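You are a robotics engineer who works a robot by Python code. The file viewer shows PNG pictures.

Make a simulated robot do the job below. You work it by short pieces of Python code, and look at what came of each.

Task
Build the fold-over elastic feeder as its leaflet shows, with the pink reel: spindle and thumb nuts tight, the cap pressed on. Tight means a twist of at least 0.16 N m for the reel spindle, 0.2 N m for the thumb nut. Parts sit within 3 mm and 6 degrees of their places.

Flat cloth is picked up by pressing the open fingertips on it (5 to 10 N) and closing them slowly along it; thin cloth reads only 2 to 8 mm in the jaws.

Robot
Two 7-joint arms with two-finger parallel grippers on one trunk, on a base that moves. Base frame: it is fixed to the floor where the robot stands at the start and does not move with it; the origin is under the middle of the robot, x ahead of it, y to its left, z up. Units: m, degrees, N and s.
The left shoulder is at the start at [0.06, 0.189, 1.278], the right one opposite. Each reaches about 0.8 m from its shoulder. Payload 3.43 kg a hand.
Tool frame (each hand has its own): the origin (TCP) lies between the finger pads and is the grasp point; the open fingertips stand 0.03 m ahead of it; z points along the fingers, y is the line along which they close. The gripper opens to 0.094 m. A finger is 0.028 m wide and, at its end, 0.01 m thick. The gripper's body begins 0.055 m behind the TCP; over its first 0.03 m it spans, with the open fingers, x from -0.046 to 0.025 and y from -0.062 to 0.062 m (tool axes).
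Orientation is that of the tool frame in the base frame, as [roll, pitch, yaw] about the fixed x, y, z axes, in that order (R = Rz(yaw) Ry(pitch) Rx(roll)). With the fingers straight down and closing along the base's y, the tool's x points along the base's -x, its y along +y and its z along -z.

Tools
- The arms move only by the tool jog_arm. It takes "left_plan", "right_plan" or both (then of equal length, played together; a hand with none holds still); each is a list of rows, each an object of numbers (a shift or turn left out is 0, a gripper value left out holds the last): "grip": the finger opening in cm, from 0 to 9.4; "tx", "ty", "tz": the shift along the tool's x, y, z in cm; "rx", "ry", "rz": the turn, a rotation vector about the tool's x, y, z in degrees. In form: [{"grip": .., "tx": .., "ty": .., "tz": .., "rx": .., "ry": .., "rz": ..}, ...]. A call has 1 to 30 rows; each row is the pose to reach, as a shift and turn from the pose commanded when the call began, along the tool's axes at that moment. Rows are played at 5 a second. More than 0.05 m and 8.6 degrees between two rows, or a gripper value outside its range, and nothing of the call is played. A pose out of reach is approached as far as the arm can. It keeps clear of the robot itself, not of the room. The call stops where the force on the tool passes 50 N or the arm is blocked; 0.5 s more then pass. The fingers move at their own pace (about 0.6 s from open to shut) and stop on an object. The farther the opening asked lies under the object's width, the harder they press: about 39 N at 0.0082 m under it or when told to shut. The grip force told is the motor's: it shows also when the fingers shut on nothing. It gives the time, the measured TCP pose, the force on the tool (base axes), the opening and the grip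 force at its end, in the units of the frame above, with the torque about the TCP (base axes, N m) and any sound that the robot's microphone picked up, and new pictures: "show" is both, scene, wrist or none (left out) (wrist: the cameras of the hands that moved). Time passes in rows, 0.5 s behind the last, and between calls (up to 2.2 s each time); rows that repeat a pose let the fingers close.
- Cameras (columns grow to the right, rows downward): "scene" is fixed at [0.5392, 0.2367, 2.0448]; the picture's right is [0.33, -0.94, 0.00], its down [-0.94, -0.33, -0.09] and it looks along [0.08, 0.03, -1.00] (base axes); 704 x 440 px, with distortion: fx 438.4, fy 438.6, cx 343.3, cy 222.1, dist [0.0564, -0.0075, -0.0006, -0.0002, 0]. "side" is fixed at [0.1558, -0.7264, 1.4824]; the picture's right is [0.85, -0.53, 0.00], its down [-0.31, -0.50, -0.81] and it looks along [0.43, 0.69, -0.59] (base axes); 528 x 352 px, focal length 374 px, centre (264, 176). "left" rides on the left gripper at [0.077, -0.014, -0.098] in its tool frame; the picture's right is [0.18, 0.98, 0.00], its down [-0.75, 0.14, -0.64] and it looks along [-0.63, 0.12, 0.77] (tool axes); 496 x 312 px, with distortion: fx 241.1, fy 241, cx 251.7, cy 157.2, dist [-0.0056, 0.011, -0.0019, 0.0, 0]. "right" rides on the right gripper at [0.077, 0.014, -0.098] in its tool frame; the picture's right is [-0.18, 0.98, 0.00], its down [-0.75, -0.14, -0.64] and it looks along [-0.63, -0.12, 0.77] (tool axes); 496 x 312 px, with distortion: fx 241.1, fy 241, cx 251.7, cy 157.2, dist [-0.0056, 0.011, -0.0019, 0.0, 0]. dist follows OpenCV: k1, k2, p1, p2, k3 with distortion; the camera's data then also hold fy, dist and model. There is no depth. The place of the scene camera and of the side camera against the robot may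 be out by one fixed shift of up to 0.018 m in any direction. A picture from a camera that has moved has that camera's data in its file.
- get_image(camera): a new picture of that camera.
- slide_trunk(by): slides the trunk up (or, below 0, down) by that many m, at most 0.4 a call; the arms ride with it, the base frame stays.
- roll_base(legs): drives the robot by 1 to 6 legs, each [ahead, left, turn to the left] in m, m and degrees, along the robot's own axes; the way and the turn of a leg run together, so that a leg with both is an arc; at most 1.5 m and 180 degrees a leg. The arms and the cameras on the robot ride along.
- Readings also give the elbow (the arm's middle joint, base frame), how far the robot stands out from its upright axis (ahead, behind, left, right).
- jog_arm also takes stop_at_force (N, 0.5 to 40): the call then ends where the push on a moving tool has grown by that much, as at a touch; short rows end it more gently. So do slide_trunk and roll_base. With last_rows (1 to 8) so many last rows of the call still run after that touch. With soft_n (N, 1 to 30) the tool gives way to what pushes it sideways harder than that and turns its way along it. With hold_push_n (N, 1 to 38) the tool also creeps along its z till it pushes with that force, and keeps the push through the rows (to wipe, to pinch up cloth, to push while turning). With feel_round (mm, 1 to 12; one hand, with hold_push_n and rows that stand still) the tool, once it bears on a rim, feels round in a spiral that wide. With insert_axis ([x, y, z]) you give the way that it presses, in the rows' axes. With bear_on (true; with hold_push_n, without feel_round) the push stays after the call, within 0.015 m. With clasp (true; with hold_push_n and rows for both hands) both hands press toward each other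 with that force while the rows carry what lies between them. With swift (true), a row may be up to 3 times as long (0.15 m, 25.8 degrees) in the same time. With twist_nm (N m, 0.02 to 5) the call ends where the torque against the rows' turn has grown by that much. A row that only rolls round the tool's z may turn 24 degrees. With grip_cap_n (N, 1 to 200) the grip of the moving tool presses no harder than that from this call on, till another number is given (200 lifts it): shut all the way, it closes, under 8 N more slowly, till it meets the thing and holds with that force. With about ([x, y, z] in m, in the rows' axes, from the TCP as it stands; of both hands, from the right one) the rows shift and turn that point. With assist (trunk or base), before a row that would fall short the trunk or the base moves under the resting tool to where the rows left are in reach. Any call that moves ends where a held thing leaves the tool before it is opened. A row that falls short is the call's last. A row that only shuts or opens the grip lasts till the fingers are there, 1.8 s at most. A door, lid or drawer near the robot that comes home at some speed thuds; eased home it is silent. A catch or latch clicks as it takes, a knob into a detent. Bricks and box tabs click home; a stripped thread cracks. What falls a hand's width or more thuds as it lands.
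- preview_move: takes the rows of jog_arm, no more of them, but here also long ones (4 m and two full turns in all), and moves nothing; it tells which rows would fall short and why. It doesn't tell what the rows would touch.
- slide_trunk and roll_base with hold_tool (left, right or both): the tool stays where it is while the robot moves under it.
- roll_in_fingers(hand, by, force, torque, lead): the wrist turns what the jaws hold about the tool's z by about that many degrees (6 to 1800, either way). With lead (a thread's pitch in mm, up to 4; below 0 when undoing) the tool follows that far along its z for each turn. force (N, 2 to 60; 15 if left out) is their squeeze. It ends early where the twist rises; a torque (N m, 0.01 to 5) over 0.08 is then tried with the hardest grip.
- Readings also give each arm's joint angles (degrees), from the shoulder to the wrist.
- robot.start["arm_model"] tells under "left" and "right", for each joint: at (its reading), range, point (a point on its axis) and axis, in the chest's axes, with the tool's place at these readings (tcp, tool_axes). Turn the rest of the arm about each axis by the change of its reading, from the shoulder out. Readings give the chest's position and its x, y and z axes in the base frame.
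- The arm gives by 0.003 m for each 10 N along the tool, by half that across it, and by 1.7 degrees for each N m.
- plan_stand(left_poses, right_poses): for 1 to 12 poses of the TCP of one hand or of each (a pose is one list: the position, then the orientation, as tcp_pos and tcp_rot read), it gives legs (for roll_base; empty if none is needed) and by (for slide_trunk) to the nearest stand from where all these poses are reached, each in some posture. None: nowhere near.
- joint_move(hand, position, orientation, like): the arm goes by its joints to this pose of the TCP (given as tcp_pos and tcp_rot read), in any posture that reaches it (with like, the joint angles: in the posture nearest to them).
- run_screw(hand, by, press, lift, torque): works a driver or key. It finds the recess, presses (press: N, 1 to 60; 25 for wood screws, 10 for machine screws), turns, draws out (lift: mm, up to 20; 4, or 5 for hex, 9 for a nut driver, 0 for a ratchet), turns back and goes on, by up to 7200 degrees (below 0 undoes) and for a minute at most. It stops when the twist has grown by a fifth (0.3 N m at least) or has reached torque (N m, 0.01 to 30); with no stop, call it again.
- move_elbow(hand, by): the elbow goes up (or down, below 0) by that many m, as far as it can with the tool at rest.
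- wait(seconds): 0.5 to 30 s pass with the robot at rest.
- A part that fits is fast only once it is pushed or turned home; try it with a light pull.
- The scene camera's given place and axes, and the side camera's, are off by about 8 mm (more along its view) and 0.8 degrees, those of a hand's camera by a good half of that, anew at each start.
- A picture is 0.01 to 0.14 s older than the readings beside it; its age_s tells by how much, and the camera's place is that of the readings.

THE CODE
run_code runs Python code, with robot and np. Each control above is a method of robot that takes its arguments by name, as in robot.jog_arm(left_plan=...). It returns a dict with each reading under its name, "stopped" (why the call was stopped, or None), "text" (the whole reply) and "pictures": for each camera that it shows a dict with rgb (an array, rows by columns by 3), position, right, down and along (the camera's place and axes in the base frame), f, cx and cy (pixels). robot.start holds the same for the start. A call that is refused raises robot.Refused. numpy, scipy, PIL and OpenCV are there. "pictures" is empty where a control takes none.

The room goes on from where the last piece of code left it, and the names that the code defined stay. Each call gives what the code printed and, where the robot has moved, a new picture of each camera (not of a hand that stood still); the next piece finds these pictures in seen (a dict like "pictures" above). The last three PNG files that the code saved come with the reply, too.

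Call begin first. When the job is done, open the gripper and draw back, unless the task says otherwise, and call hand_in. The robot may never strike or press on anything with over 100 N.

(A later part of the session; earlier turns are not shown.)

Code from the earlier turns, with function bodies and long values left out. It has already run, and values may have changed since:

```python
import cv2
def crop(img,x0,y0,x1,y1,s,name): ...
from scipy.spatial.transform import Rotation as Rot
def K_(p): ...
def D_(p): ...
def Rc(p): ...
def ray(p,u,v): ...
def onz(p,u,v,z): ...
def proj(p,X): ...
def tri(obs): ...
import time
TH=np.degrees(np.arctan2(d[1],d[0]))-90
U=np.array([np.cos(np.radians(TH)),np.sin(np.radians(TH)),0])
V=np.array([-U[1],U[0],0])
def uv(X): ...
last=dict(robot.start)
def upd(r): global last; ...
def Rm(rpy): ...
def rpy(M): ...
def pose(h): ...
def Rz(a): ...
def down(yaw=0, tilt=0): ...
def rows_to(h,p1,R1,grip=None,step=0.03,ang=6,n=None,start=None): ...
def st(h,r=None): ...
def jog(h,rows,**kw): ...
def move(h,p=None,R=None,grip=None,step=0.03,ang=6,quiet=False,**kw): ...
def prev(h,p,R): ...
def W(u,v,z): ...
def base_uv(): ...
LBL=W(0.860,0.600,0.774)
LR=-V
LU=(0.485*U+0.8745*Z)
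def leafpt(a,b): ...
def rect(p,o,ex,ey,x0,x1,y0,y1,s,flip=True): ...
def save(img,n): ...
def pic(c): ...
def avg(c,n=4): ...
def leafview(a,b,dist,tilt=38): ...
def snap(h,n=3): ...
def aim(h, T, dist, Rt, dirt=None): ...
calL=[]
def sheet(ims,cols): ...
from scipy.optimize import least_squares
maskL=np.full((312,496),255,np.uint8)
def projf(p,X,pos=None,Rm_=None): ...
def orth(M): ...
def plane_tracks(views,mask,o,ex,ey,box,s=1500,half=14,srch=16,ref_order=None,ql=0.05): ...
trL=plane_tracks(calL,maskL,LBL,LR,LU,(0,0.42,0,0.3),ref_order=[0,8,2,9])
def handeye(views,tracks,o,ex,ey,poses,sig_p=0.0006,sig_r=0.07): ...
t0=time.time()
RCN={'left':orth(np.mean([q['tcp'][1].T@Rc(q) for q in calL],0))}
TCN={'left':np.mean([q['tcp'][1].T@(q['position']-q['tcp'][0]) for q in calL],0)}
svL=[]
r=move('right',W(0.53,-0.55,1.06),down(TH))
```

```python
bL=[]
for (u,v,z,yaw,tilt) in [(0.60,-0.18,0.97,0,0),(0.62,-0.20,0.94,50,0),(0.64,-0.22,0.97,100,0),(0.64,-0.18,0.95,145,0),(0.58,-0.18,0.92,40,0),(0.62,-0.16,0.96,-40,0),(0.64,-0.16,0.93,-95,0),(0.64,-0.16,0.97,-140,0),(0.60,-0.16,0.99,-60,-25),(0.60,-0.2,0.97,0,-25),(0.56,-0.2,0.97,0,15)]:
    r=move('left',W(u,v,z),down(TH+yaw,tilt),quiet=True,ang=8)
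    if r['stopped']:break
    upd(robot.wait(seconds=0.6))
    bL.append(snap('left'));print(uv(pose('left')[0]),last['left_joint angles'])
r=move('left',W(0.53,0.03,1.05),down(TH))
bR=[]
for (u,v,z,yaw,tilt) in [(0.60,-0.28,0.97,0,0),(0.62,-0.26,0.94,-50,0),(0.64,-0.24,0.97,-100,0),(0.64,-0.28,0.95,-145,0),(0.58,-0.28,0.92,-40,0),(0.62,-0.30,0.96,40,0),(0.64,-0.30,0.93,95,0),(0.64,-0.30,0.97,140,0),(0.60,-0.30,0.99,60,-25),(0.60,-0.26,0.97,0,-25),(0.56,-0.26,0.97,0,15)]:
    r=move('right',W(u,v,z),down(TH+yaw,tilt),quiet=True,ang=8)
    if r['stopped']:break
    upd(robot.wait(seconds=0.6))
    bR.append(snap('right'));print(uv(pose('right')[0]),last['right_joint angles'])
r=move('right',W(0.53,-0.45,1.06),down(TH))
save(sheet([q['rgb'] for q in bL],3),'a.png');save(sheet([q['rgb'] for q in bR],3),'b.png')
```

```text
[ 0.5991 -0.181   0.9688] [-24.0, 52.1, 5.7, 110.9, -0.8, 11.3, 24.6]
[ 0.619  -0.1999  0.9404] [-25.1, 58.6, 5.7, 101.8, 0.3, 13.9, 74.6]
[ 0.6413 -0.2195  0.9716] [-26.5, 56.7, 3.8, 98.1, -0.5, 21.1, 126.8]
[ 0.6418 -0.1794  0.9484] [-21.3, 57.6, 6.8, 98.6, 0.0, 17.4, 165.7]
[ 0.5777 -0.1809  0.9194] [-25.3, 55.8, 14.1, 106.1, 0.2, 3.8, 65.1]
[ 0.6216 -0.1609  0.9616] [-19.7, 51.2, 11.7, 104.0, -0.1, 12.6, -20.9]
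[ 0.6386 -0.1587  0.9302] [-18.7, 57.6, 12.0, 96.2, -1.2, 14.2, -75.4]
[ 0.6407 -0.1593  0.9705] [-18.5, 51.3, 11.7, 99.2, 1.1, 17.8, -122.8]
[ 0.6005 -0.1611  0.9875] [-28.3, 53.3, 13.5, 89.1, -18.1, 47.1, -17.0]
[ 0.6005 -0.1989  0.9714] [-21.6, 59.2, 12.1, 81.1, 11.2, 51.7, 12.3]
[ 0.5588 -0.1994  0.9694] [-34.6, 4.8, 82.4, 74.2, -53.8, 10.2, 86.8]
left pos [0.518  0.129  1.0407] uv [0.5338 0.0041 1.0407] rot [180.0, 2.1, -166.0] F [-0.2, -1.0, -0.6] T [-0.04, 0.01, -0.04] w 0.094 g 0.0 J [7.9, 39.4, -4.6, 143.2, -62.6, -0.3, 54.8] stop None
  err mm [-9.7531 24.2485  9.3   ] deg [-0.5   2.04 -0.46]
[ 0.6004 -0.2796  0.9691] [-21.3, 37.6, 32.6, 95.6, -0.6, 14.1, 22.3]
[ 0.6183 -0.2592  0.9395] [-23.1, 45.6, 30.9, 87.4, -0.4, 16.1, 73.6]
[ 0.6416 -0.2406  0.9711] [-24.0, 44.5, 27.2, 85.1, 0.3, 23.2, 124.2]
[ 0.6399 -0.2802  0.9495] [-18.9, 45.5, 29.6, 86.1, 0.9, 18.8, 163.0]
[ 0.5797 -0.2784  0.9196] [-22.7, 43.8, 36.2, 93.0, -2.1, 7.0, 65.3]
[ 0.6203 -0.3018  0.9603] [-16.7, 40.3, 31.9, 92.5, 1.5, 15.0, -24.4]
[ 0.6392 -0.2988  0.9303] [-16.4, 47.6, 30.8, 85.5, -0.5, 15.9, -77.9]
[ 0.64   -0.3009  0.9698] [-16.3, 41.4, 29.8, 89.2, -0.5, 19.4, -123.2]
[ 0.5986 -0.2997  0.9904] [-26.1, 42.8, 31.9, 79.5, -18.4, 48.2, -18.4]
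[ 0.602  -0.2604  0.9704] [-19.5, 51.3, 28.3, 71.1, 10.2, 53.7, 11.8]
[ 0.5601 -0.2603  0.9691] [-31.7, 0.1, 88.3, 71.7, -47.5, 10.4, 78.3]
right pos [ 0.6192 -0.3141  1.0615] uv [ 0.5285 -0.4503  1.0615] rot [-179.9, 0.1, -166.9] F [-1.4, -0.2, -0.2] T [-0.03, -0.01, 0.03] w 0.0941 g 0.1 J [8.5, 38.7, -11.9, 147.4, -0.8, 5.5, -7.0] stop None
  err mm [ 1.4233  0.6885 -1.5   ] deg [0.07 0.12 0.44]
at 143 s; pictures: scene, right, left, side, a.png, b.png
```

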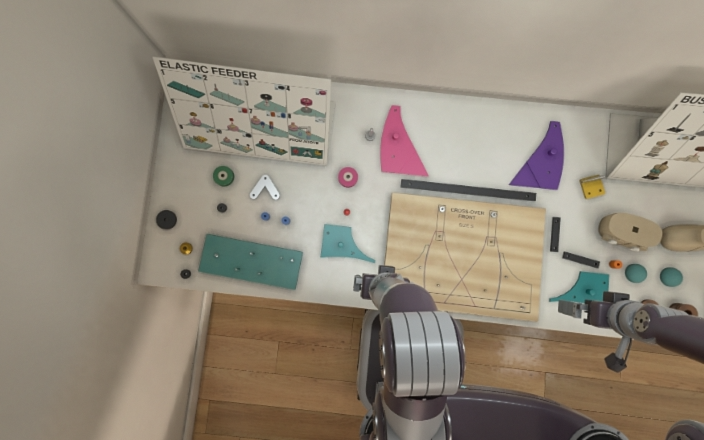

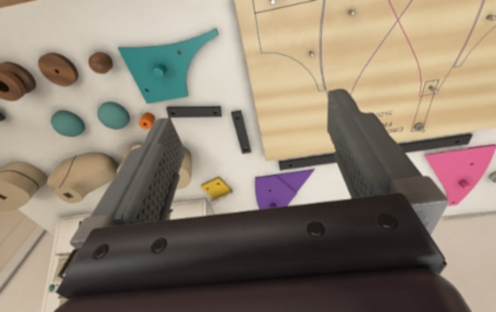

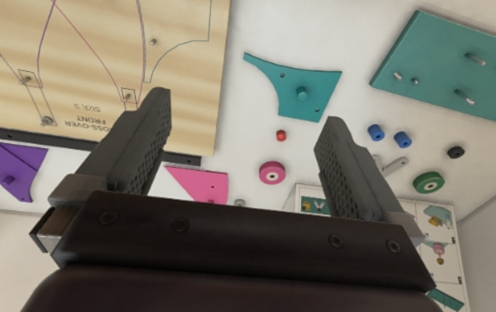

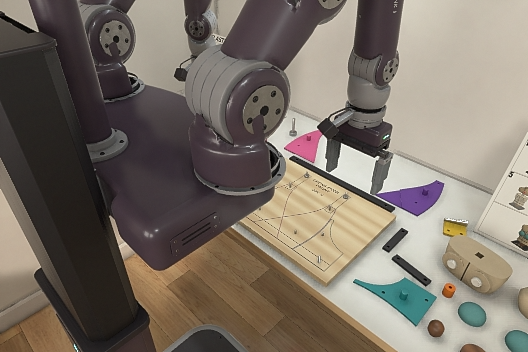

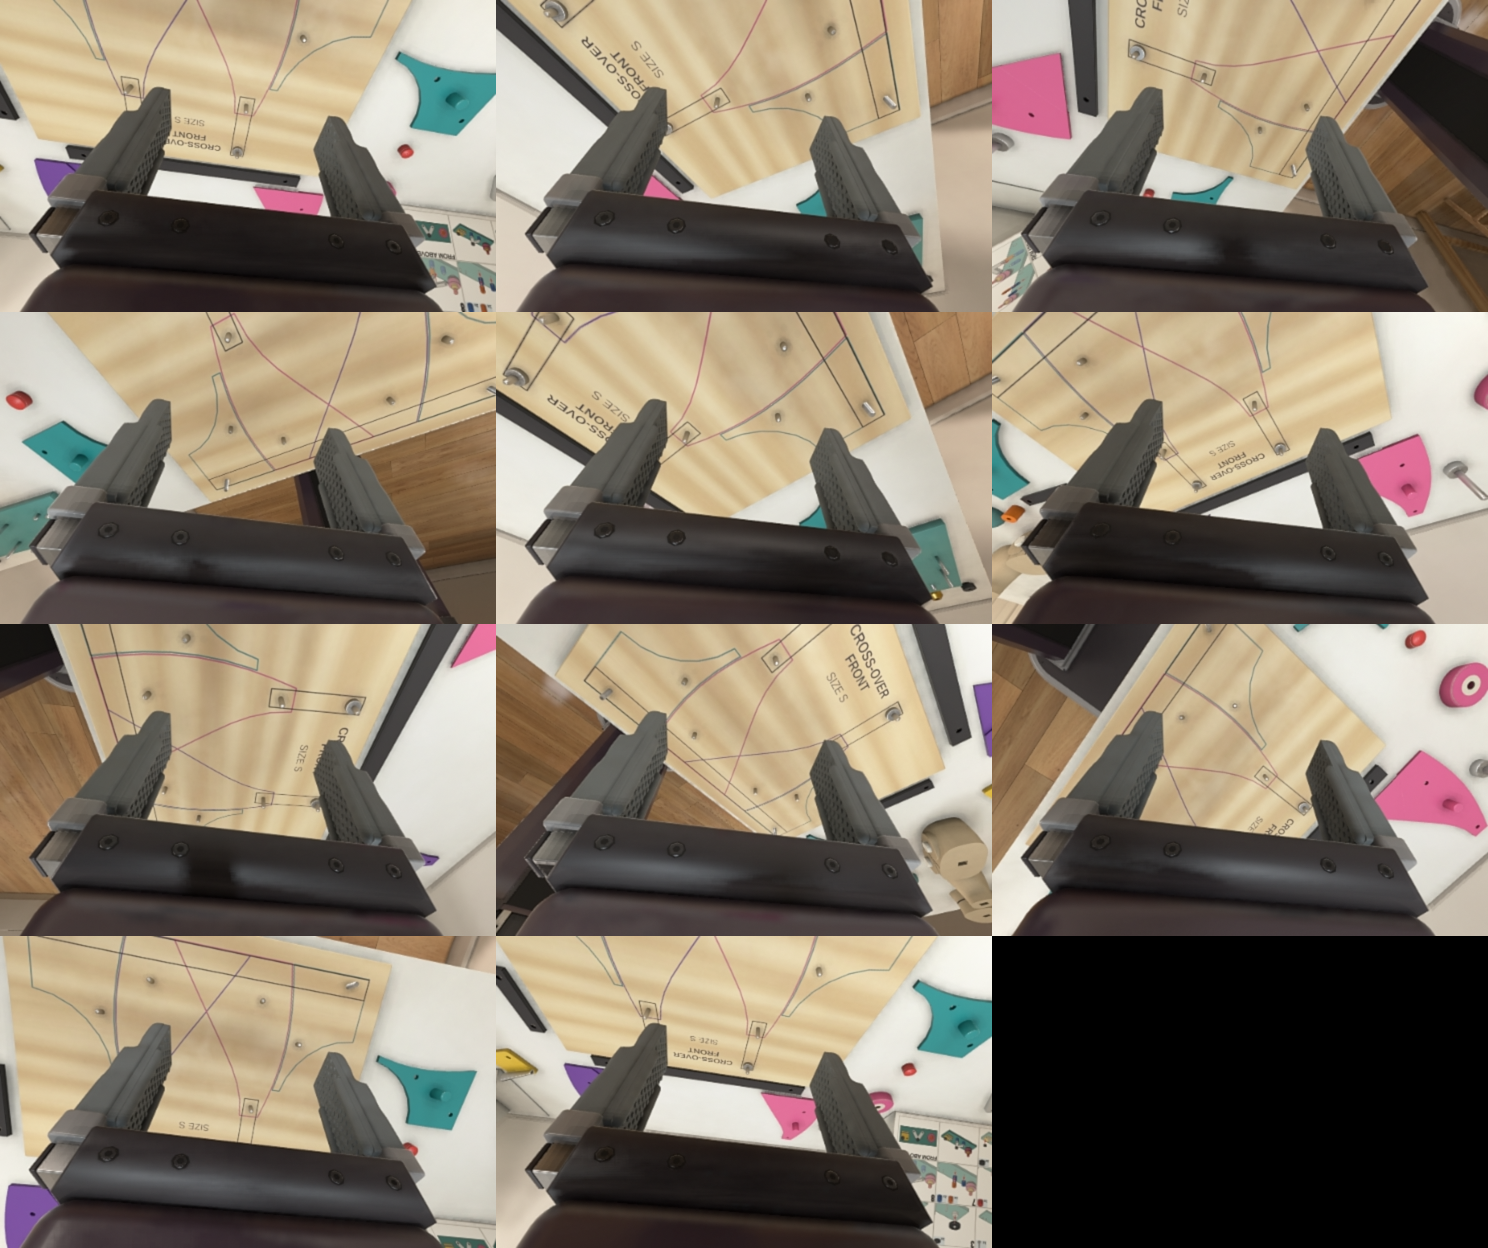

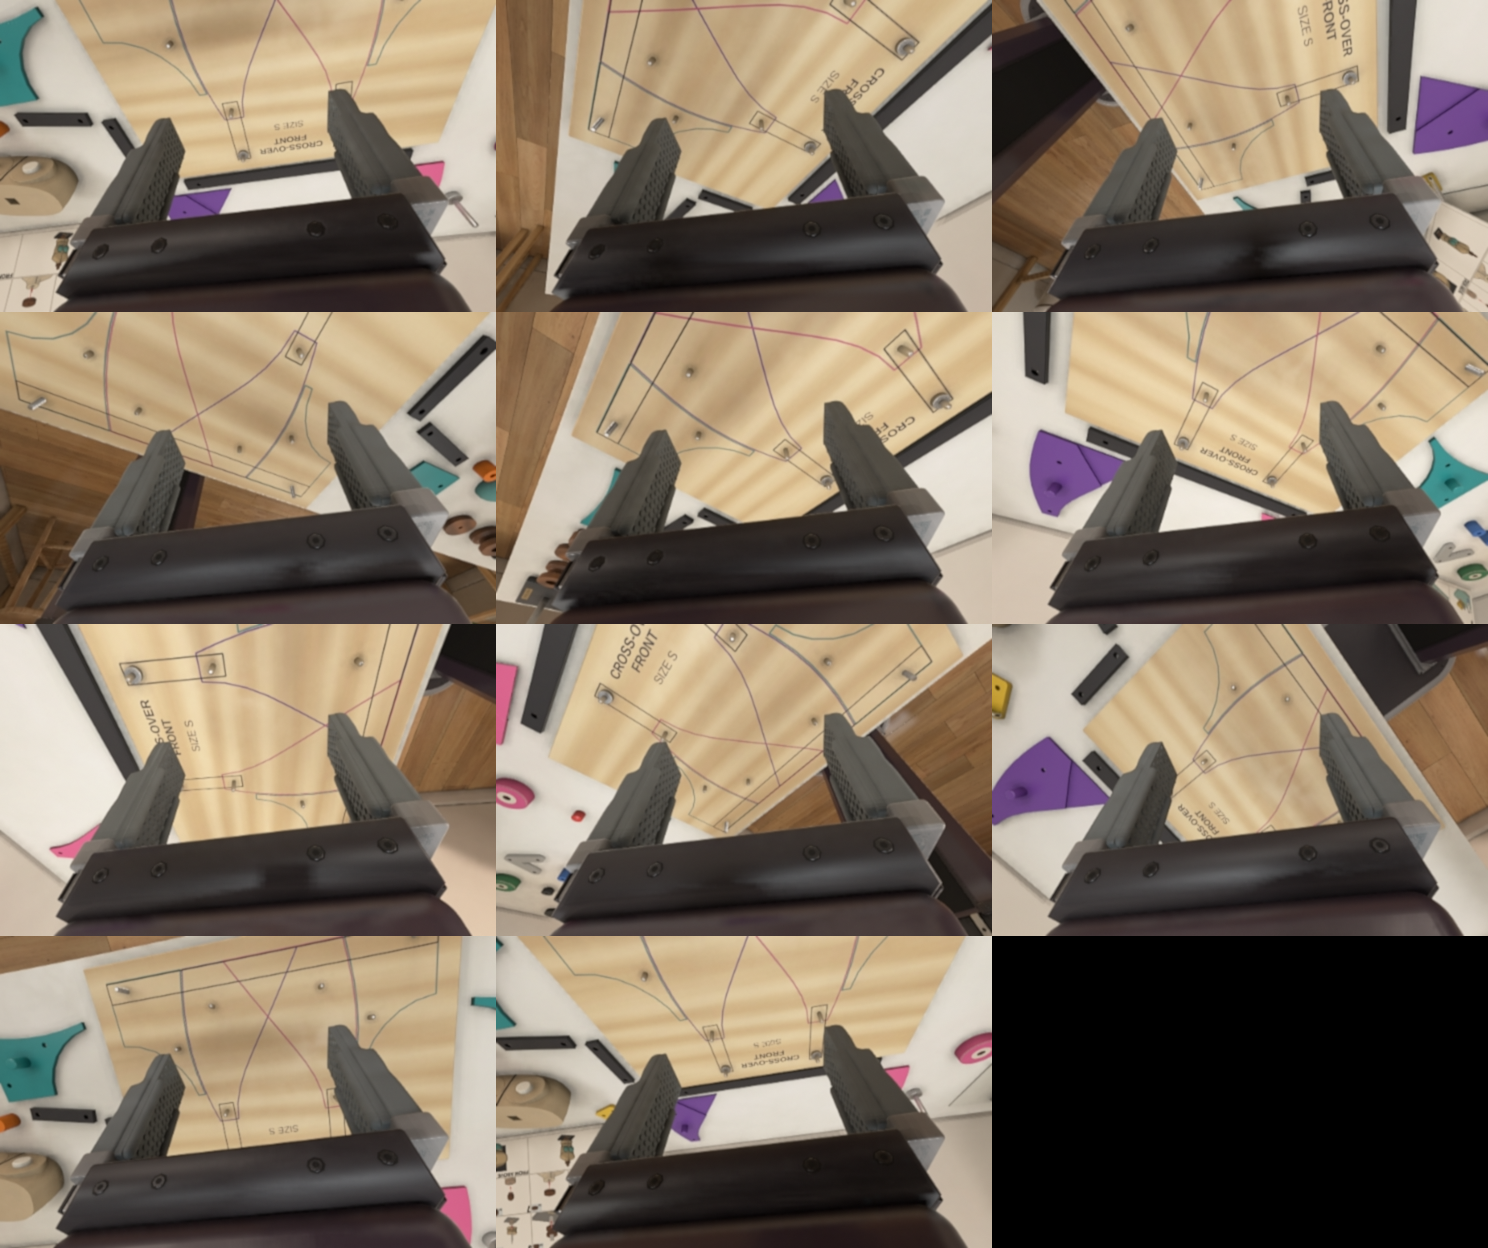

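```python
maskR=np.full((312,496),255,np.uint8)
cv2.fillPoly(maskR,[np.array([(50,312),(58,262),(68,225),(118,160),(155,114),(172,114),(188,150),(178,212),(340,194),(324,130),(324,86),(352,84),(385,118),(425,172),(452,195),(450,270),(480,312)])],0)
maskR[:2]=0;maskR[:,:2]=0;maskR[:,-2:]=0
MASK={'left':maskL,'right':maskR}
for h,vs in(('left',calL+svL+bL),('right',bR)):
    RCN[h]=orth(np.mean([q['tcp'][1].T@Rc(q) for q in vs],0));TCN[h]=np.mean([q['tcp'][1].T@(q['position']-q['tcp'][0]) for q in vs],0)
    print(h,TCN[h],np.std([q['tcp'][1].T@(q['position']-q['tcp'][0]) for q in vs],0)*1000)
CORR={'left':np.array([2.2,-1,-5.7,-0.64,0.08,0.17]),'right':np.zeros(6)}
def nomp(q):
    h=q['hand'];p0,R0=q['tcp']
    return (q['position']+p0+R0@TCN[h])/2, orth(Rc(q)+R0@RCN[h])
def cor(q):
    pos,Rj=nomp(q);c=CORR[q['hand']];o=dict(q)
    o['position']=pos+Rj@c[:3]/1000;M=Rj@Rot.from_rotvec(c[3:],degrees=True).as_matrix()
    o['right'],o['down'],o['along']=M.T;return o
ims=[]
for q in bL[:6]+bR[:6]:
    ims.append(rect(cor(q),W(0,0,0.785),-V,U,0.0,0.48,0.47,0.81,1000))
save(sheet(ims,3),'a.png')
for z in (0.775,0.78,0.785,0.79,0.795):
    print(z,[uv(onz(cor(bL[i]),*px,z))[:2] for i,px in((9,(208,1011-936)),(5,(1197-992,318-312)),(7,(749-496,752-624)),(3,(333,419-312)),(2,(1318-992,50)),(6,(178,749-624)))])
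```

```text
left [ 0.0768 -0.0146 -0.0976] [0.7651 0.899  0.6871]
right [ 0.0768  0.0144 -0.098 ] [0.8351 0.9392 0.6206]
0.775 [array([ 0.5582, -0.2437]), array([ 0.5661, -0.1808]), array([ 0.5705, -0.2521]), array([ 0.5333, -0.2471]), array([ 0.5566, -0.2458]), array([ 0.5575, -0.2492])]
0.78 [array([ 0.5584, -0.2432]), array([ 0.5658, -0.1797]), array([ 0.5726, -0.2495]), array([ 0.5366, -0.2465]), array([ 0.5585, -0.2467]), array([ 0.559 , -0.2458])]
0.785 [array([ 0.5586, -0.2428]), array([ 0.5655, -0.1786]), array([ 0.5747, -0.2468]), array([ 0.54  , -0.2459]), array([ 0.5604, -0.2476]), array([ 0.5605, -0.2425])]
0.79 [array([ 0.5587, -0.2423]), array([ 0.5652, -0.1775]), array([ 0.5768, -0.2442]), array([ 0.5433, -0.2454]), array([ 0.5623, -0.2485]), array([ 0.5619, -0.2391])]
0.795 [array([ 0.5589, -0.2418]), array([ 0.5649, -0.1764]), array([ 0.5789, -0.2416]), array([ 0.5466, -0.2448]), array([ 0.5641, -0.2493]), array([ 0.5634, -0.2358])]
at 143 s; pictures: a.png
```

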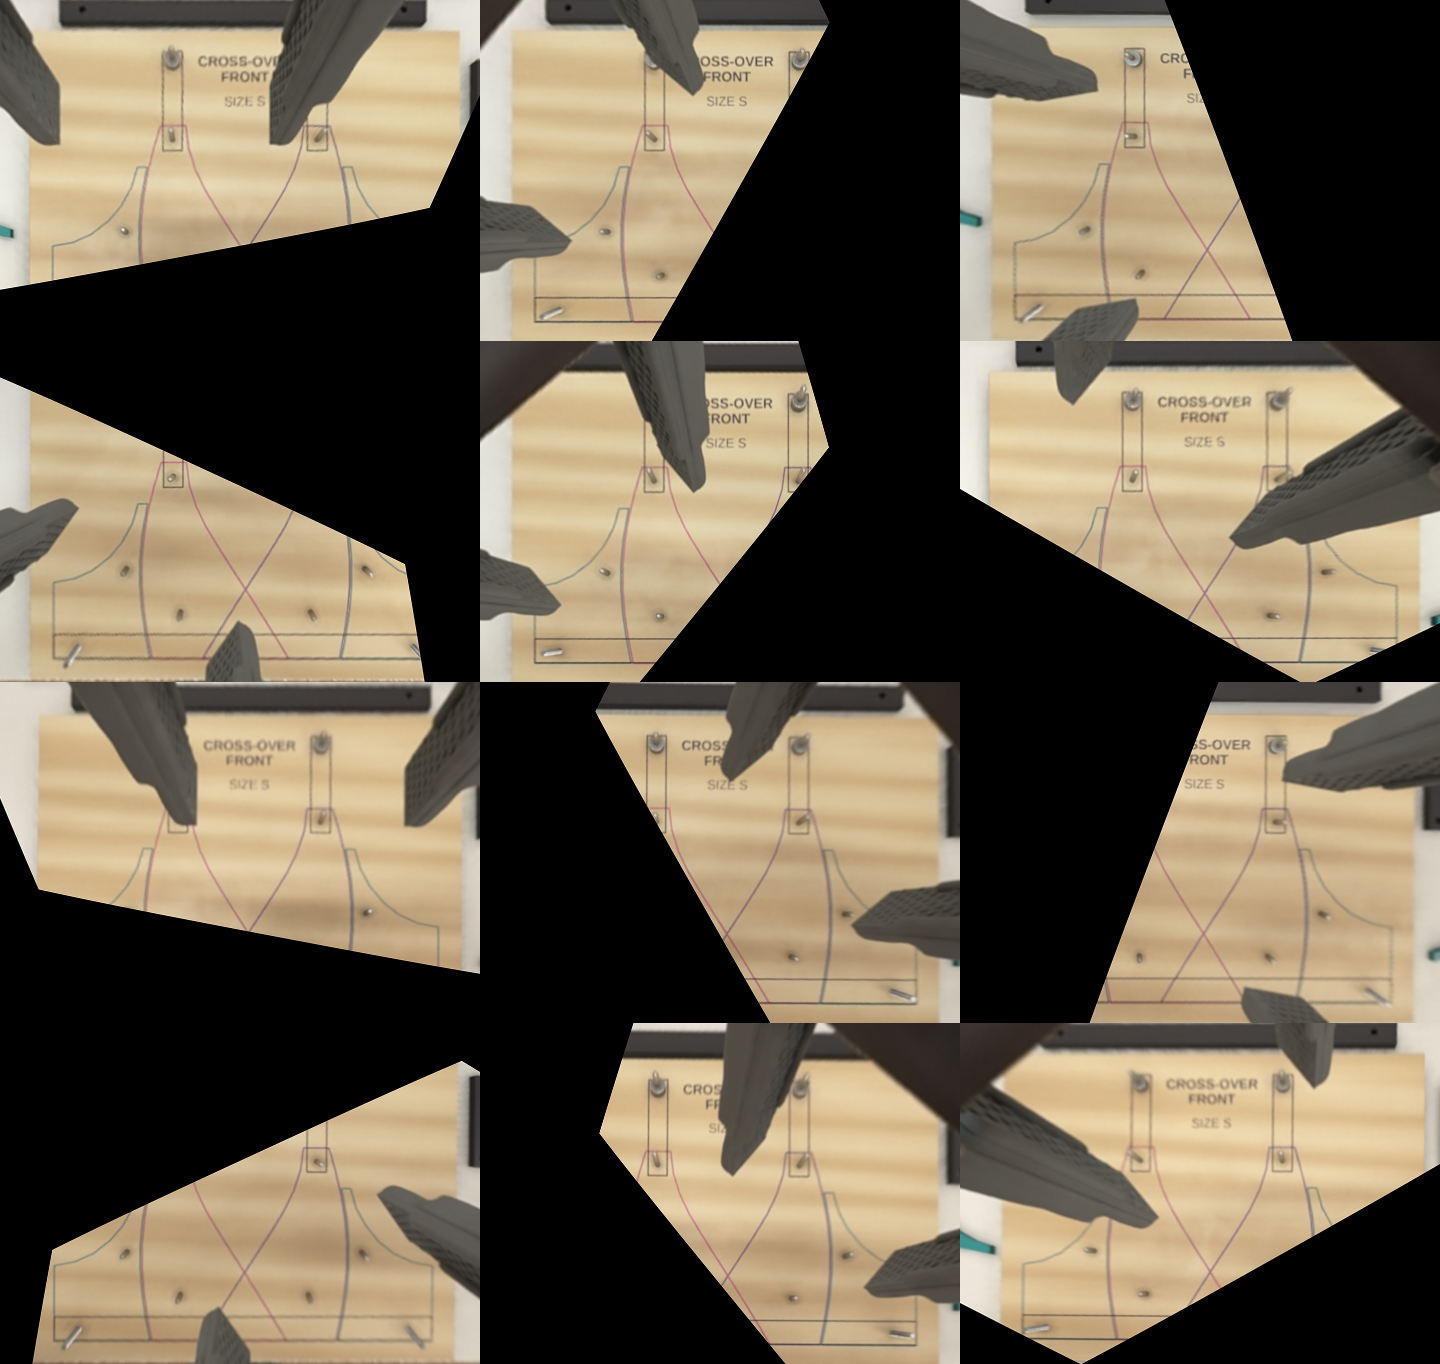

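```python
def plane_tracks2(views,o,ex,ey,box,s=1500,half=16,srch=18,ref_order=None,ql=0.02,excl=[],thr=0.75):
    G=[];M=[]
    for q in views:
        g=np.log(rect(q,o,ex,ey,*box,s).astype(np.float32).mean(2)+5);g=cv2.GaussianBlur(g,(0,0),1.5)-cv2.GaussianBlur(g,(0,0),5);G.append(g*100)
        m=dict(q);m['rgb']=MASK[q['hand']];M.append(cv2.erode((rect(m,o,ex,ey,*box,s)>250).astype(np.uint8),np.ones((2*half+9,2*half+9),np.uint8)))
    tracks=[];used=np.ones_like(M[0])
    for a,b,rr in excl: cv2.circle(used,(int((a-box[0])*s),int((box[3]-b)*s)),int(rr*s),0,-1)
    for ri in ref_order:
        pts=cv2.goodFeaturesToTrack(G[ri],60,ql,14,mask=M[ri]*used,blockSize=15)
        if pts is None:continue
        for x,y in pts[:,0].astype(int):
            if min(x,y)<half+1 or x>=G[0].shape[1]-half-1 or y>=G[0].shape[0]-half-1:continue
            T=G[ri][y-half:y+half+1,x-half:x+half+1];tr={}
            for j in range(len(views)):
                if j==ri: xx,yy=x,y
                else:
                    x0,y0=max(0,x-half-srch),max(0,y-half-srch)
                    Wn=G[j][y0:y+half+srch+1,x0:x+half+srch+1]
                    c=cv2.matchTemplate(Wn,T,cv2.TM_CCOEFF_NORMED);iy,ix=np.unravel_index(c.argmax(),c.shape)
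                    if c.max()<thr or iy in(0,c.shape[0]-1) or ix in(0,c.shape[1]-1):continue
                    if not M[j][y0+iy+half,x0+ix+half]:continue
                    cc=c[iy-1:iy+2,ix-1:ix+2];gx=(cc[1,2]-cc[1,0])/2;gy=(cc[2,1]-cc[0,1])/2
                    H=np.array([[cc[1,2]-2*cc[1,1]+cc[1,0],(cc[2,2]+cc[0,0]-cc[0,2]-cc[2,0])/4],[0,cc[2,1]-2*cc[1,1]+cc[0,1]]]);H[1,0]=H[0,1]
                    if np.linalg.eigvalsh(H).max()>-0.012:continue
                    d=-np.linalg.solve(H,[gx,gy]);xx=x0+ix+half+d[0];yy=y0+iy+half+d[1]
                tr[j]=projf(views[j],o+(box[0]+xx/s)*ex+(box[3]-yy/s)*ey)[0]
            if len(tr)>=4: tracks.append((np.array([box[0]+x/s,box[3]-y/s]),tr));cv2.circle(used,(int(x),int(y)),12,0,-1)
    return tracks
pins=[(0.173,0.81-0.059,.02),(0.317,0.81-0.059,.02),(0.173,0.81-0.137,.018),(0.317,0.81-0.137,.018),(0.126,0.81-0.231,.02),(0.365,0.81-0.231,.02),(0.181,0.81-0.274,.02),(0.310,0.81-0.274,.02),(0.075,0.81-0.312,.025),(0.412,0.81-0.312,.025)]
def joint_ba(sets,sig_p=0.45,sig_r=0.04,sig_px=0.15):
    # sets: (views,tracks,o,ex,ey,flat)
    offs=[];k=12
    for vs,tr,o,ex,ey,flat in sets: offs.append(k);k+=3+6*len(vs)+2*len(tr)
    pre=[]
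    for vs,tr,o,ex,ey,flat in sets:
        obs=[[(i,t[j]) for i,(_,t) in enumerate(tr) if j in t] for j in range(len(vs))]
        pre.append(([np.array([a for a,b in ob],int) for ob in obs],[np.array([b for a,b in ob]).reshape(-1,2) for ob in obs],[nomp(q) for q in vs],np.mean([a for a,b in tr],0)))
    def f(x,raw=False):
        out=[];pxs=[];es=[]
        for (vs,tr,o,ex,ey,flat),k,(idx,uvs,ps,cen) in zip(sets,offs,pre):
            n=len(vs);m=len(tr);ez=np.cross(ex,ey);pl=x[k:k+3];e=x[k+3:k+3+6*n].reshape(n,6);ab=x[k+3+6*n:k+3+6*n+2*m].reshape(m,2)/1000
            X=o+ab[:,:1]*ex+ab[:,1:]*ey+((pl[0]+pl[1]*(ab[:,0]-cen[0])*10+pl[2]*(ab[:,1]-cen[1])*10)/1000)[:,None]*ez
            Re=Rot.from_rotvec(e[:,3:],degrees=True).as_matrix();dRs=Rot.from_rotvec([x[3:6],x[9:12]],degrees=True).as_matrix()
            for j,q in enumerate(vs):
                hh=0 if q['hand']=='left' else 1;pos,Rj=ps[j]
                if len(idx[j]):pxs.append((projf(q,X[idx[j]],pos+Rj@x[6*hh:6*hh+3]/1000+e[j,:3]/1000,Re[j]@Rj@dRs[hh])-uvs[j]).ravel())
            es.append(e);out+= [(e[:,:3]/sig_p).ravel(),(e[:,3:]/sig_r).ravel(),pl[1:]*(20 if flat else 0.01)]
        px=np.concatenate(pxs)
        if raw:return px,es
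        r=px/sig_px;r=np.sign(r)*np.sqrt(4*np.log1p(r*r/4)+1e-14)
        return np.concatenate([r]+out)
    x0=np.zeros(k);x0[:6]=CORR['left'];x0[6:12]=CORR['right']
    for (vs,tr,*_),k in zip(sets,offs): x0[k+3+6*len(vs):k+3+6*len(vs)+2*len(tr)]=np.array([a for a,b in tr]).ravel()*1000
    for sp in (3,0.6,sig_px):
        sig_px=sp;s=least_squares(f,x0,max_nfev=8);x0=s.x
    C=np.linalg.inv(s.jac.T@s.jac);px,es=f(s.x,True)
    print('L',s.x[:6],'sd',np.sqrt(np.diag(C))[:6]);print('R',s.x[6:12],'sd',np.sqrt(np.diag(C))[6:12]);print('median px',np.median(abs(px)))
    for k,e in zip(offs,es):print('plane',s.x[k:k+3],np.sqrt(C[k,k]),'pose rms',np.sqrt((e**2).mean(0)))
    return s.x,es
bv=bL+bR
trB=plane_tracks2([cor(q) for q in bv],W(0,0,0.785),-V,U,(0.02,0.47,0.47,0.79),ref_order=[9,20,5,3,14,0,11,1,12],excl=pins)
print(len(trB),[sum(j in t for _,t in trB) for j in range(len(bv))])
t0=time.time()
xj,es=joint_ba([(bv,trB,W(0,0,0.785),-V,U,True),(calL,trL[::3],LBL,LR,LU,False)]);print(time.time()-t0)
print(es[0])
```

```text
45 [15, 17, 16, 15, 14, 30, 9, 34, 7, 18, 21, 21, 9, 19, 17, 10, 26, 14, 24, 12, 21, 22]
L [ 2.2766 -1.0693 -5.109  -0.6102  0.0919  0.1299] sd [0.2124 0.3144 0.4544 0.0243 0.0403 0.044 ]
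R [-0.0945 -1.7795 -4.596  -0.5093  0.5493 -0.0762] sd [0.2669 0.3613 0.4615 0.0339 0.0462 0.0477]
median px 0.026817363211073086
plane [-5.3325  0.0193 -0.0391] 0.589948597295695 pose rms [0.3427 0.3747 0.3227 0.0211 0.0177 0.0223]
plane [ 4.2633  1.2297 -1.7326] 0.5367966394577669 pose rms [0.3202 0.3574 0.4964 0.0269 0.0283 0.0245]
41.32697892189026
[[ 0.1358 -0.2868  0.1266 -0.0178 -0.008  -0.0117]
 [ 0.7031  0.2863 -0.0661  0.0061 -0.037  -0.017 ]
 [-0.2516  0.0948 -0.1358 -0.0044  0.012  -0.0102]
 [-0.5304 -0.1734 -0.1788  0.005   0.0197 -0.0004]
 [ 0.1291 -0.1214  0.2606 -0.0068 -0.022  -0.0026]
 [-0.2974  0.7393  0.3046  0.0464 -0.0108 -0.0341]
 [ 0.3816 -0.0127  0.1591  0.0031  0.0068  0.0502]
 [ 0.698  -0.5952 -0.3782 -0.0129 -0.0404  0.0044]
 [-0.3268 -0.041   0.5615  0.0012  0.012   0.0118]
 [-0.1329 -0.1954 -0.445   0.0004  0.0107  0.0102]
 [-0.4139 -0.5445 -0.2811 -0.0374  0.0245  0.0126]
 [-0.107  -0.5167  0.2282 -0.0328 -0.0012 -0.0102]
 [ 0.0868 -0.0851 -0.7938  0.0029  0.0115  0.0172]
 [ 0.1808 -0.3755 -0.2343 -0.0237 -0.0072  0.0053]
 [ 0.0906  0.147   0.0493  0.0172  0.0003  0.0142]
 [ 0.0546 -0.0569  0.022  -0.0044 -0.0088 -0.006 ]
 [-0.2742  0.3796  0.2808  0.0267  0.0036  0.0186]
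 [ 0.0606  0.0801 -0.0691  0.0004 -0.0071  0.0056]
 [ 0.1699  0.5791  0.3413  0.0286 -0.0147  0.0244]
 [ 0.4456 -0.2561  0.2884 -0.0093 -0.0229  0.0004]
 [-0.437   0.7825 -0.391   0.0423  0.0251 -0.0668]
 [-0.3646  0.1721  0.3509  0.0169  0.0081 -0.0147]]
at 143 s; pictures: none, as the robot has not moved
```

```python
CORR['left']=xj[:6].copy();CORR['right']=xj[6:12].copy()
def samp(img,P_):
    return cv2.remap(img,P_[...,0].astype(np.float32),P_[...,1].astype(np.float32),cv2.INTER_CUBIC)
def find_edges(q,X,Tn,rng=3.0,mask=None,minG=4):
    a=projf(q,X);b=projf(q,X+Tn*1e-4);t=b-a;t/=np.linalg.norm(t,axis=1)[:,None]+1e-12;n=np.stack([t[:,1],-t[:,0]],1)
    ss=np.arange(-rng-0.75,rng+0.76,0.25);img=q['rgb'].astype(np.float32)
    pr=sum(samp(img,a[:,None,:]+ss[None,:,None]*n[:,None,:]+k*t[:,None,:]) for k in(-0.7,0,0.7))/3
    g=np.linalg.norm(pr[:,4:]-pr[:,:-4],axis=2)/1.732;sc=ss[2:-2]
    i=np.argmax(g*np.exp(-(sc/(rng*1.5))**2)[None],1);i2=np.clip(i,1,len(sc)-2);ar=np.arange(len(a))
    den=g[ar,i2-1]-2*g[ar,i2]+g[ar,i2+1];d=np.clip(np.where(den<0,0.5*(g[ar,i2-1]-g[ar,i2+1])/np.minimum(den,-1e-9),0),-1.5,1.5)
    s=sc[i2]+d*0.25;ok=(i==i2)&(g[ar,i2]>minG)
    H,Wd=img.shape[:2];ok&=(a[:,0]>2)&(a[:,0]<Wd-3)&(a[:,1]>2)&(a[:,1]<H-3)&(((X-q['position'])@np.array(q['along']))>0.02)
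    if mask is not None:
        ai=np.clip(a,0,[Wd-1,H-1]).astype(int);ok&=mask[ai[:,1],ai[:,0]]>0
    return a+s[:,None]*n,n,ok,g[ar,i2]
def fit_edges(model,x0,views,rngs=(4,2.5,1.5,1.2),prior=None,masks=True,verbose=True,minG=4):
    # model(x,q,xr)->(X,T) ; xr is the reference state that fixes visibility
    x=np.array(x0,float);xi=x.copy()
    for rng in rngs:
        xr=x.copy();E=[]
        for q in views:
            X,Tn=model(x,q,xr);mk=q.get('mask',MASK.get(q.get('hand')) if masks else None);E.append(find_edges(q,X,Tn,rng,mk,minG))
        def f(x):
            r=np.concatenate([np.sum((projf(q,model(x,q,xr)[0])-e)*n,1)[ok] for q,(e,n,ok,g) in zip(views,E)])/0.3
            if prior is not None:r=np.concatenate([r,(x-xi)/np.array(prior)])
            return r
        s=least_squares(f,x,loss='soft_l1',f_scale=1.0 if rng<2 else 2.0,diff_step=None,x_scale='jac');x=s.x
    if verbose:print('fit',x,'n',[int(e[2].sum()) for e in E],'med px',round(float(np.median(abs(s.fun))*0.3),3))
    return x
def circ(c,r,n=48):
    a=np.arange(n)*2*np.pi/n;e=np.stack([np.cos(a),np.sin(a),0*a],1);return c+r*e,np.stack([-e[:,1],e[:,0],0*a],1),e
def seg(a,b,n=20,m=0.05):
    s=np.linspace(m,1-m,n)[:,None];return a+(b-a)*s,np.tile((b-a)/np.linalg.norm(b-a),(n,1))
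def cat(l): return np.concatenate([a[0] for a in l]),np.concatenate([a[1] for a in l])
def Wm(u,v,z): return W(u,v,z)/1000
def plate_axes(x): return Rz(x[2])@U,Rz(x[2])@V
def plate_model(x,q,xr):
    out=[]
    def cs(x):
        eu,ev=plate_axes(x);c=Wm(x[0],x[1],x[5]);return [c+(a*eu*x[4]+b*ev*x[3])/2000 for a,b in((1,1),(1,-1),(-1,-1),(-1,1))],c
    C,c=cs(x);Cr,cr=cs(xr)
    for i in range(4):
        mid=(Cr[i]+Cr[(i+1)%4])/2;nn=mid-cr;nn/=np.linalg.norm(nn)
        if (q['position']-mid)@nn<-0.005: out.append(seg(C[i],C[(i+1)%4],40 if i%2==1 else 20))
    return cat(out)
def overlay(q,pts,cen=None,half=60,s=5,col=(255,0,0)):
    if cen is None:cen=projf(q,np.mean(pts,0))[0]
    hx,hy=(half,half) if np.isscalar(half) else half
    M=np.array([[s,0,s*(hx-cen[0])],[0,s,s*(hy-cen[1])]],float)
    im=cv2.warpAffine(q['rgb'],M,(int(2*hx*s),int(2*hy*s)),flags=cv2.INTER_CUBIC)
    if pts is not None and len(pts):
        for p_ in projf(q,pts):
            a=M@[p_[0],p_[1],1]
            if np.all(abs(a)<1e4):cv2.circle(im,(int(a[0]*4),int(a[1]*4)),4,col,-1,cv2.LINE_AA,2)
    return im
sv=[cor(q) for q in svL]
save(np.vstack([rect(sv[i],W(0,0,0.777),-V,U,-0.70,-0.18,0.46,0.66,2500) for i in (5,0,9)]),'a.png')
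```

```text
at 143 s; pictures: a.png
```

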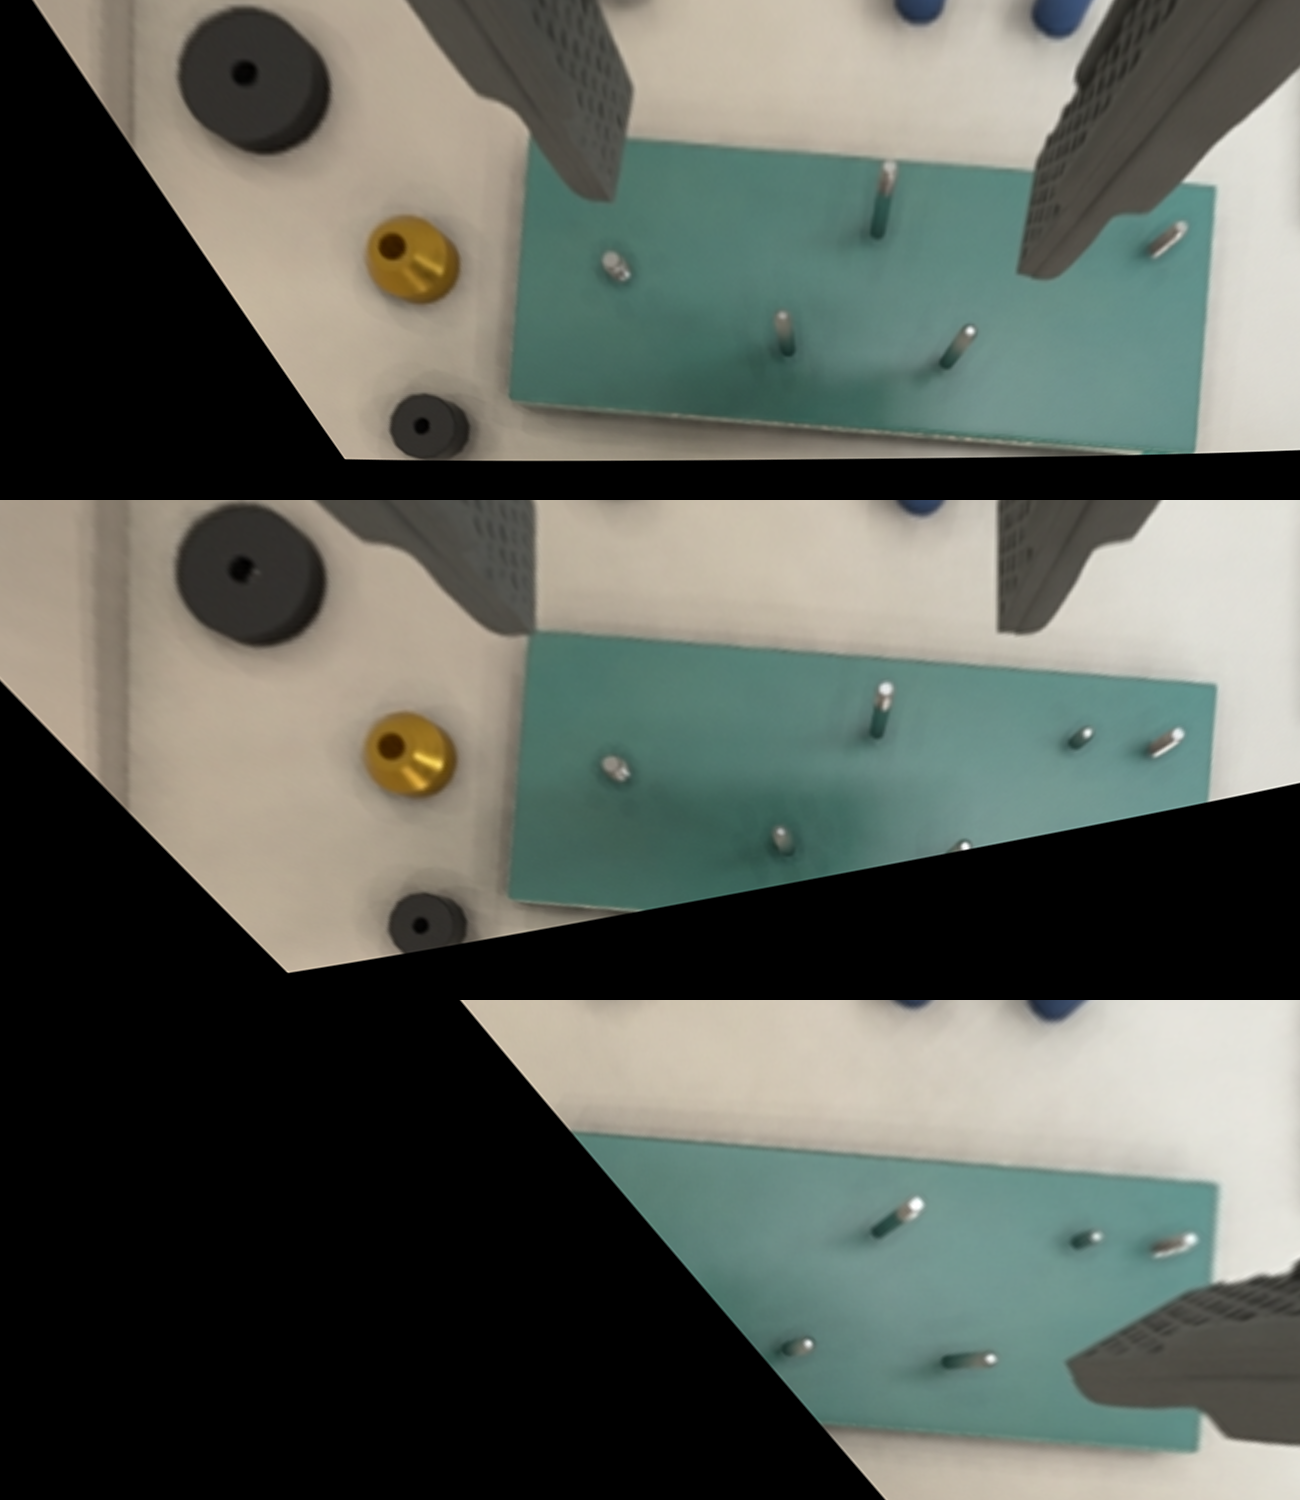

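```python
xp=fit_edges(plate_model,[543.4,354.6,-4.3,276,107,777],sv)
# refine every view's position against the plate
def shifted(q,d):
    o=dict(q);o['position']=q['position']+np.array(d[:3])/1000;return o
def localize(q,model,x,sig=0.5,rngs=(2.5,1.5,1.2),verbose=False):
    d=np.zeros(3)
    for rng in rngs:
        X,Tn=model(x,q,x);e,n,ok,g=find_edges(shifted(q,d),X,Tn,rng,q.get('mask',MASK.get(q.get('hand'))))
        s=least_squares(lambda d:np.concatenate([np.sum((projf(shifted(q,d),X)-e)*n,1)[ok]/0.5,d/sig]),d,loss='soft_l1');d=s.x
    if verbose:print('shift',d,ok.sum(),np.median(abs(s.fun))*.5)
    return shifted(q,d),d
sv2=[localize(q,plate_model,xp,verbose=True)[0] for q in sv]
xp=fit_edges(plate_model,xp,sv2)
def cyl_curves(c0,c1,r,q,c0r,c1r,rr,top='far',bottom=True,sides=True,n=48,sfrac=(0.05,0.95)):
    out=[];d=q['position']-c1r;d[2]=0;D=np.linalg.norm(d);d/=D
    X,Tn,e=circ(c1,r,n);near=(e@d)>rr/D
    if top=='far':out.append((X[~near],Tn[~near]))
    elif top=='all':out.append((X,Tn))
    if bottom:
        X,Tn,e=circ(c0,r,n);out.append((X[near],Tn[near]))
    if sides and D>rr*1.5:
        a=np.arccos(rr/D)
        for sg in(1,-1):
            e=Rz(np.degrees(sg*a))@d;out.append(seg(c0+(c1-c0)*sfrac[0]+r*e,c0+(c1-c0)*sfrac[1]+r*e,10,0.0))
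    return out
def pin_model(x,q,xr):
    zt=xp[5]
    return cat(cyl_curves(Wm(x[0],x[1],zt),Wm(x[0],x[1],x[2]),x[3]/1000,q,Wm(xr[0],xr[1],zt),Wm(xr[0],xr[1],xr[2]),xr[3]/1000,top='far',bottom=False,n=16))
PIN={}
for n,(x,y,zt,r) in dict(stud=(620,272,787,4),p1=(877,233,822,3),p2=(787,350,812,2.5),p3=(947,362,812,2.5),p4=(1076,243,789,2.5),p5=(1154,252,797,3)).items():
    print(n);PIN[n]=fit_edges(pin_model,[660-y/2.5,700-x/2.5,zt,r],sv2,rngs=(3,2,1.5,1.2))
ims=[]
for n in PIN:
    for i in (0,1,4,5,6,7,8,9):
        ims.append(overlay(sv2[i],pin_model(PIN[n],sv2[i],PIN[n])[0][::2],half=18,s=5))
save(sheet(ims,8),'a.png')
eu,ev=plate_axes(xp)
for n in PIN: d=Wm(*PIN[n][:3])-Wm(xp[0],xp[1],xp[5]);print(n,np.array([d@eu,d@ev,d[2]])*1000,PIN[n][3])
```

```text
fit [544.4643 354.9017  -4.5267 278.7815 109.1915 774.7984] n [76, 60, 61, 45, 61, 87, 34, 65, 42, 40] med px 0.214
shift [ 0.1677 -0.0976  0.1444] 76 0.11588221096902034
shift [ 0.092  -0.9324 -0.3282] 60 0.10510121448586662
shift [ 0.0771  0.1023 -0.181 ] 61 0.07021893211668219
shift [-0.4177  0.7863 -0.611 ] 44 0.09536119437870538
shift [-0.0177  0.4052  0.0431] 61 0.06903653059705131
shift [ 0.0367 -0.0925  0.3257] 87 0.057939644134094914
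shift [-0.1557  0.0039 -0.0818] 34 0.051619643206323756
shift [ 0.1346  0.3238 -0.1759] 65 0.0871060605968368
shift [-0.6359  0.7849 -0.2945] 41 0.05215813084089304
shift [ 0.0495  0.4771 -0.6552] 40 0.0811528973005824
fit [544.4569 354.8922  -4.5346 278.9539 109.3193 774.6787] n [76, 60, 61, 44, 61, 87, 34, 65, 41, 40] med px 0.076
stud
fit [552.0431 452.131  784.754    3.7111] n [28, 28, 29, 28, 26, 28, 0, 0, 0, 0] med px 0.207
p1
fit [568.0082 348.9706 814.1561   2.7078] n [28, 28, 17, 26, 26, 28, 28, 29, 28, 28] med px 0.357
p2
fit [520.0879 385.0379 808.0789   2.7153] n [27, 25, 22, 23, 25, 28, 0, 22, 25, 27] med px 0.385
p3
fit [515.4967 321.3127 808.1897   2.9261] n [7, 0, 0, 23, 17, 29, 27, 28, 28, 28] med px 0.177
p4
fit [563.5032 269.5005 780.6624   2.8487] n [28, 0, 0, 0, 0, 0, 28, 28, 28, 28] med px 0.119
p5
fit [561.0121 238.2605 793.982    1.8514] n [27, 0, 0, 0, 0, 28, 28, 28, 10, 28] med px 0.243
stud [-0.1253 97.5343 10.0753] 3.711080870770607
p1 [23.9457 -4.0411 39.4774] 2.707818802704405
p2 [-26.676   28.1248  33.4002] 2.7153018347755316
p3 [-26.2148 -35.764   33.511 ] 2.9261463947107327
p4 [ 25.7378 -83.6185   5.9837] 2.848746177429634
p5 [  25.7243 -114.9578   19.3033] 1.8514114086771074
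at 143 s; pictures: a.png
```

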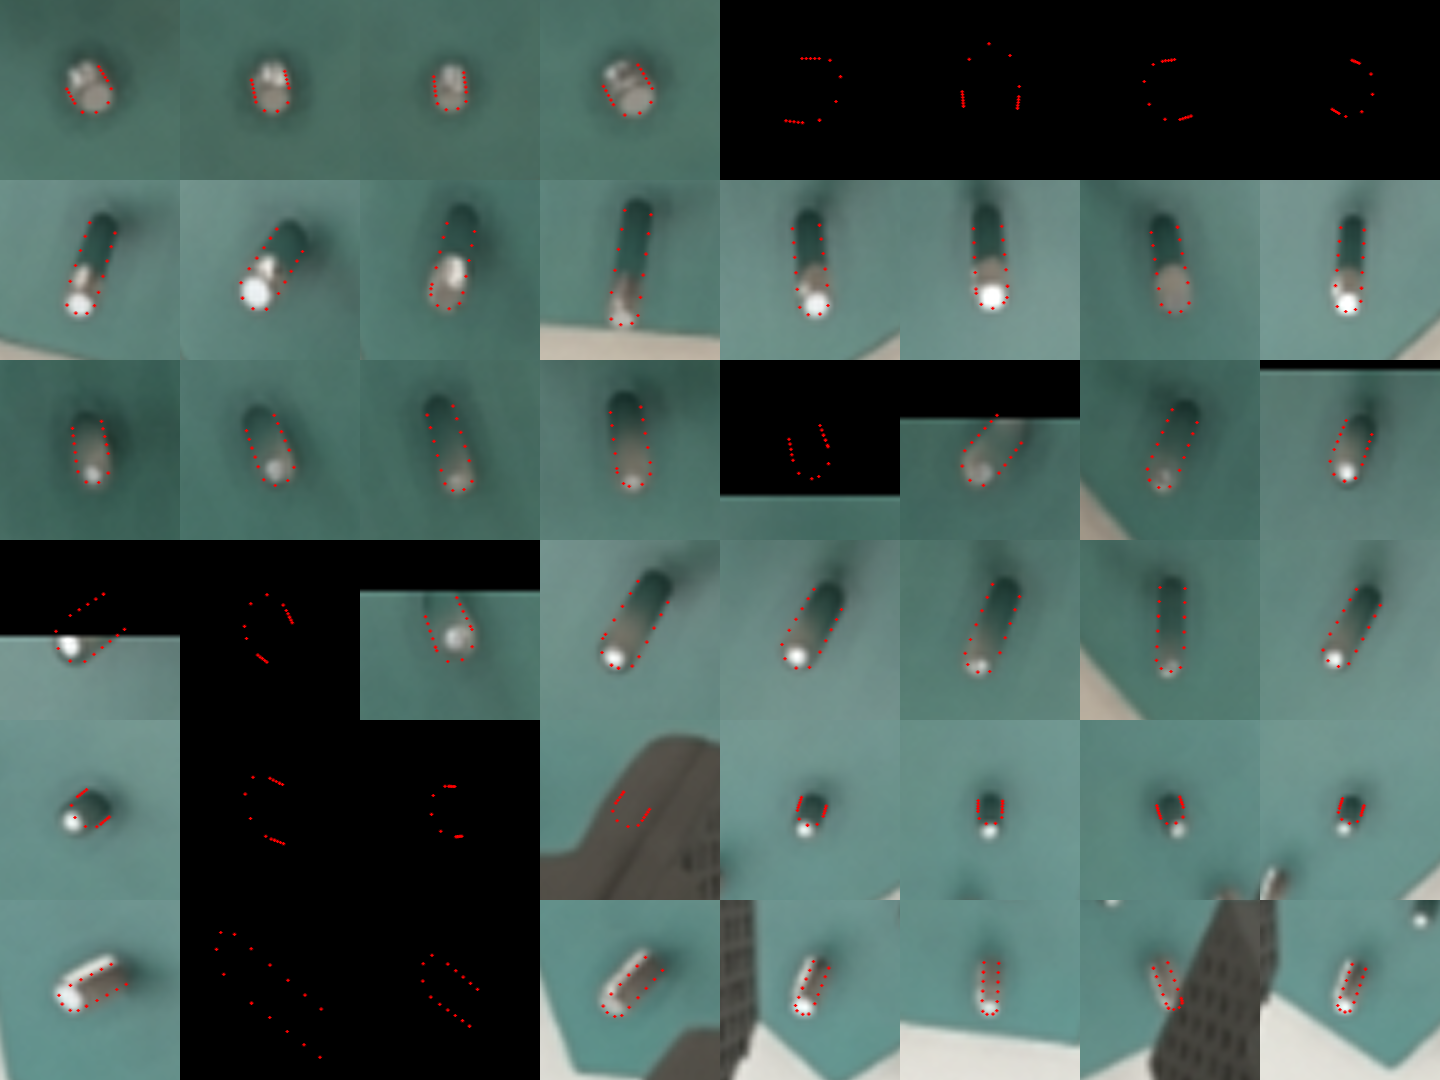

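```python
def part_model(x,q,xr):
    # u,v,z0,z1,r,rhole
    o=cyl_curves(Wm(x[0],x[1],x[2]),Wm(x[0],x[1],x[3]),x[4]/1000,q,Wm(xr[0],xr[1],xr[2]),Wm(xr[0],xr[1],xr[3]),xr[4]/1000,top='far')
    if len(x)>5:o.append(circ(Wm(x[0],x[1],x[3]),x[5]/1000,20)[:2])
    return cat(o)
def vis(q,X,m=8):
    a=projf(q,X)[0]
    if not(m<a[0]<q['rgb'].shape[1]-m and m<a[1]<q['rgb'].shape[0]-m) or (X-q['position'])@np.array(q['along'])<0:return False
    mk=q.get('mask',MASK.get(q.get('hand')))
    return True if mk is None else mk[int(a[1]),int(a[0])]>0
save(np.hstack([rect(sv2[i],W(0,0,0.77),-V,U,-0.55,-0.22,0.62,0.84,2200) for i in (0,4)]),'b.png')
PART={}
ims=[]
for n,x0 in dict(disc=[629.5,600,762,770,28,4.5],nut1=[489,530.5,762,774,13,3],nut2=[684,454,762,774,13,3],blue1=[669,328,762,786,11,3],blue2=[664,272,762,786,11,3],green=[775,458,762,780,28,5]).items():
    vs=[q for q in sv2 if vis(q,Wm(x0[0],x0[1],x0[3]))]
    print(n,len(vs));PART[n]=fit_edges(part_model,x0,vs,rngs=(7,5,3,2,1.5,1.2))
    for q in (vs*3)[:5]: ims.append(overlay(q,part_model(PART[n],q,PART[n])[0][::2],half=35,s=4))
save(sheet(ims,5),'a.png')
```

```text
disc 5
fit [637.2998 610.362  760.475  769.4785  27.5337   4.9503] n [88, 81, 50, 88, 88] med px 0.102
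nut1 5
fit [490.2947 533.358  764.7641 774.424   13.0407   3.0631] n [64, 70, 88, 88, 71] med px 0.126
nut2 7
fit [689.0132 457.6185 763.5914 773.1394  13.0931   2.9224] n [88, 88, 70, 65, 64, 88, 88] med px 0.129
blue1 7
fit [677.7247 329.1968 759.1505 783.265   11.2181   3.1169] n [88, 88, 88, 88, 86, 88, 88] med px 0.107
blue2 4
fit [671.827  269.622  759.4721 783.2083  11.2536  11.4058] n [59, 88, 88, 88] med px 0.126
green 4
fit [781.4098 464.9107 760.6228 778.3287  28.8419   5.0452] n [53, 73, 88, 88] med px 0.285
at 143 s; pictures: b.png, a.png
```

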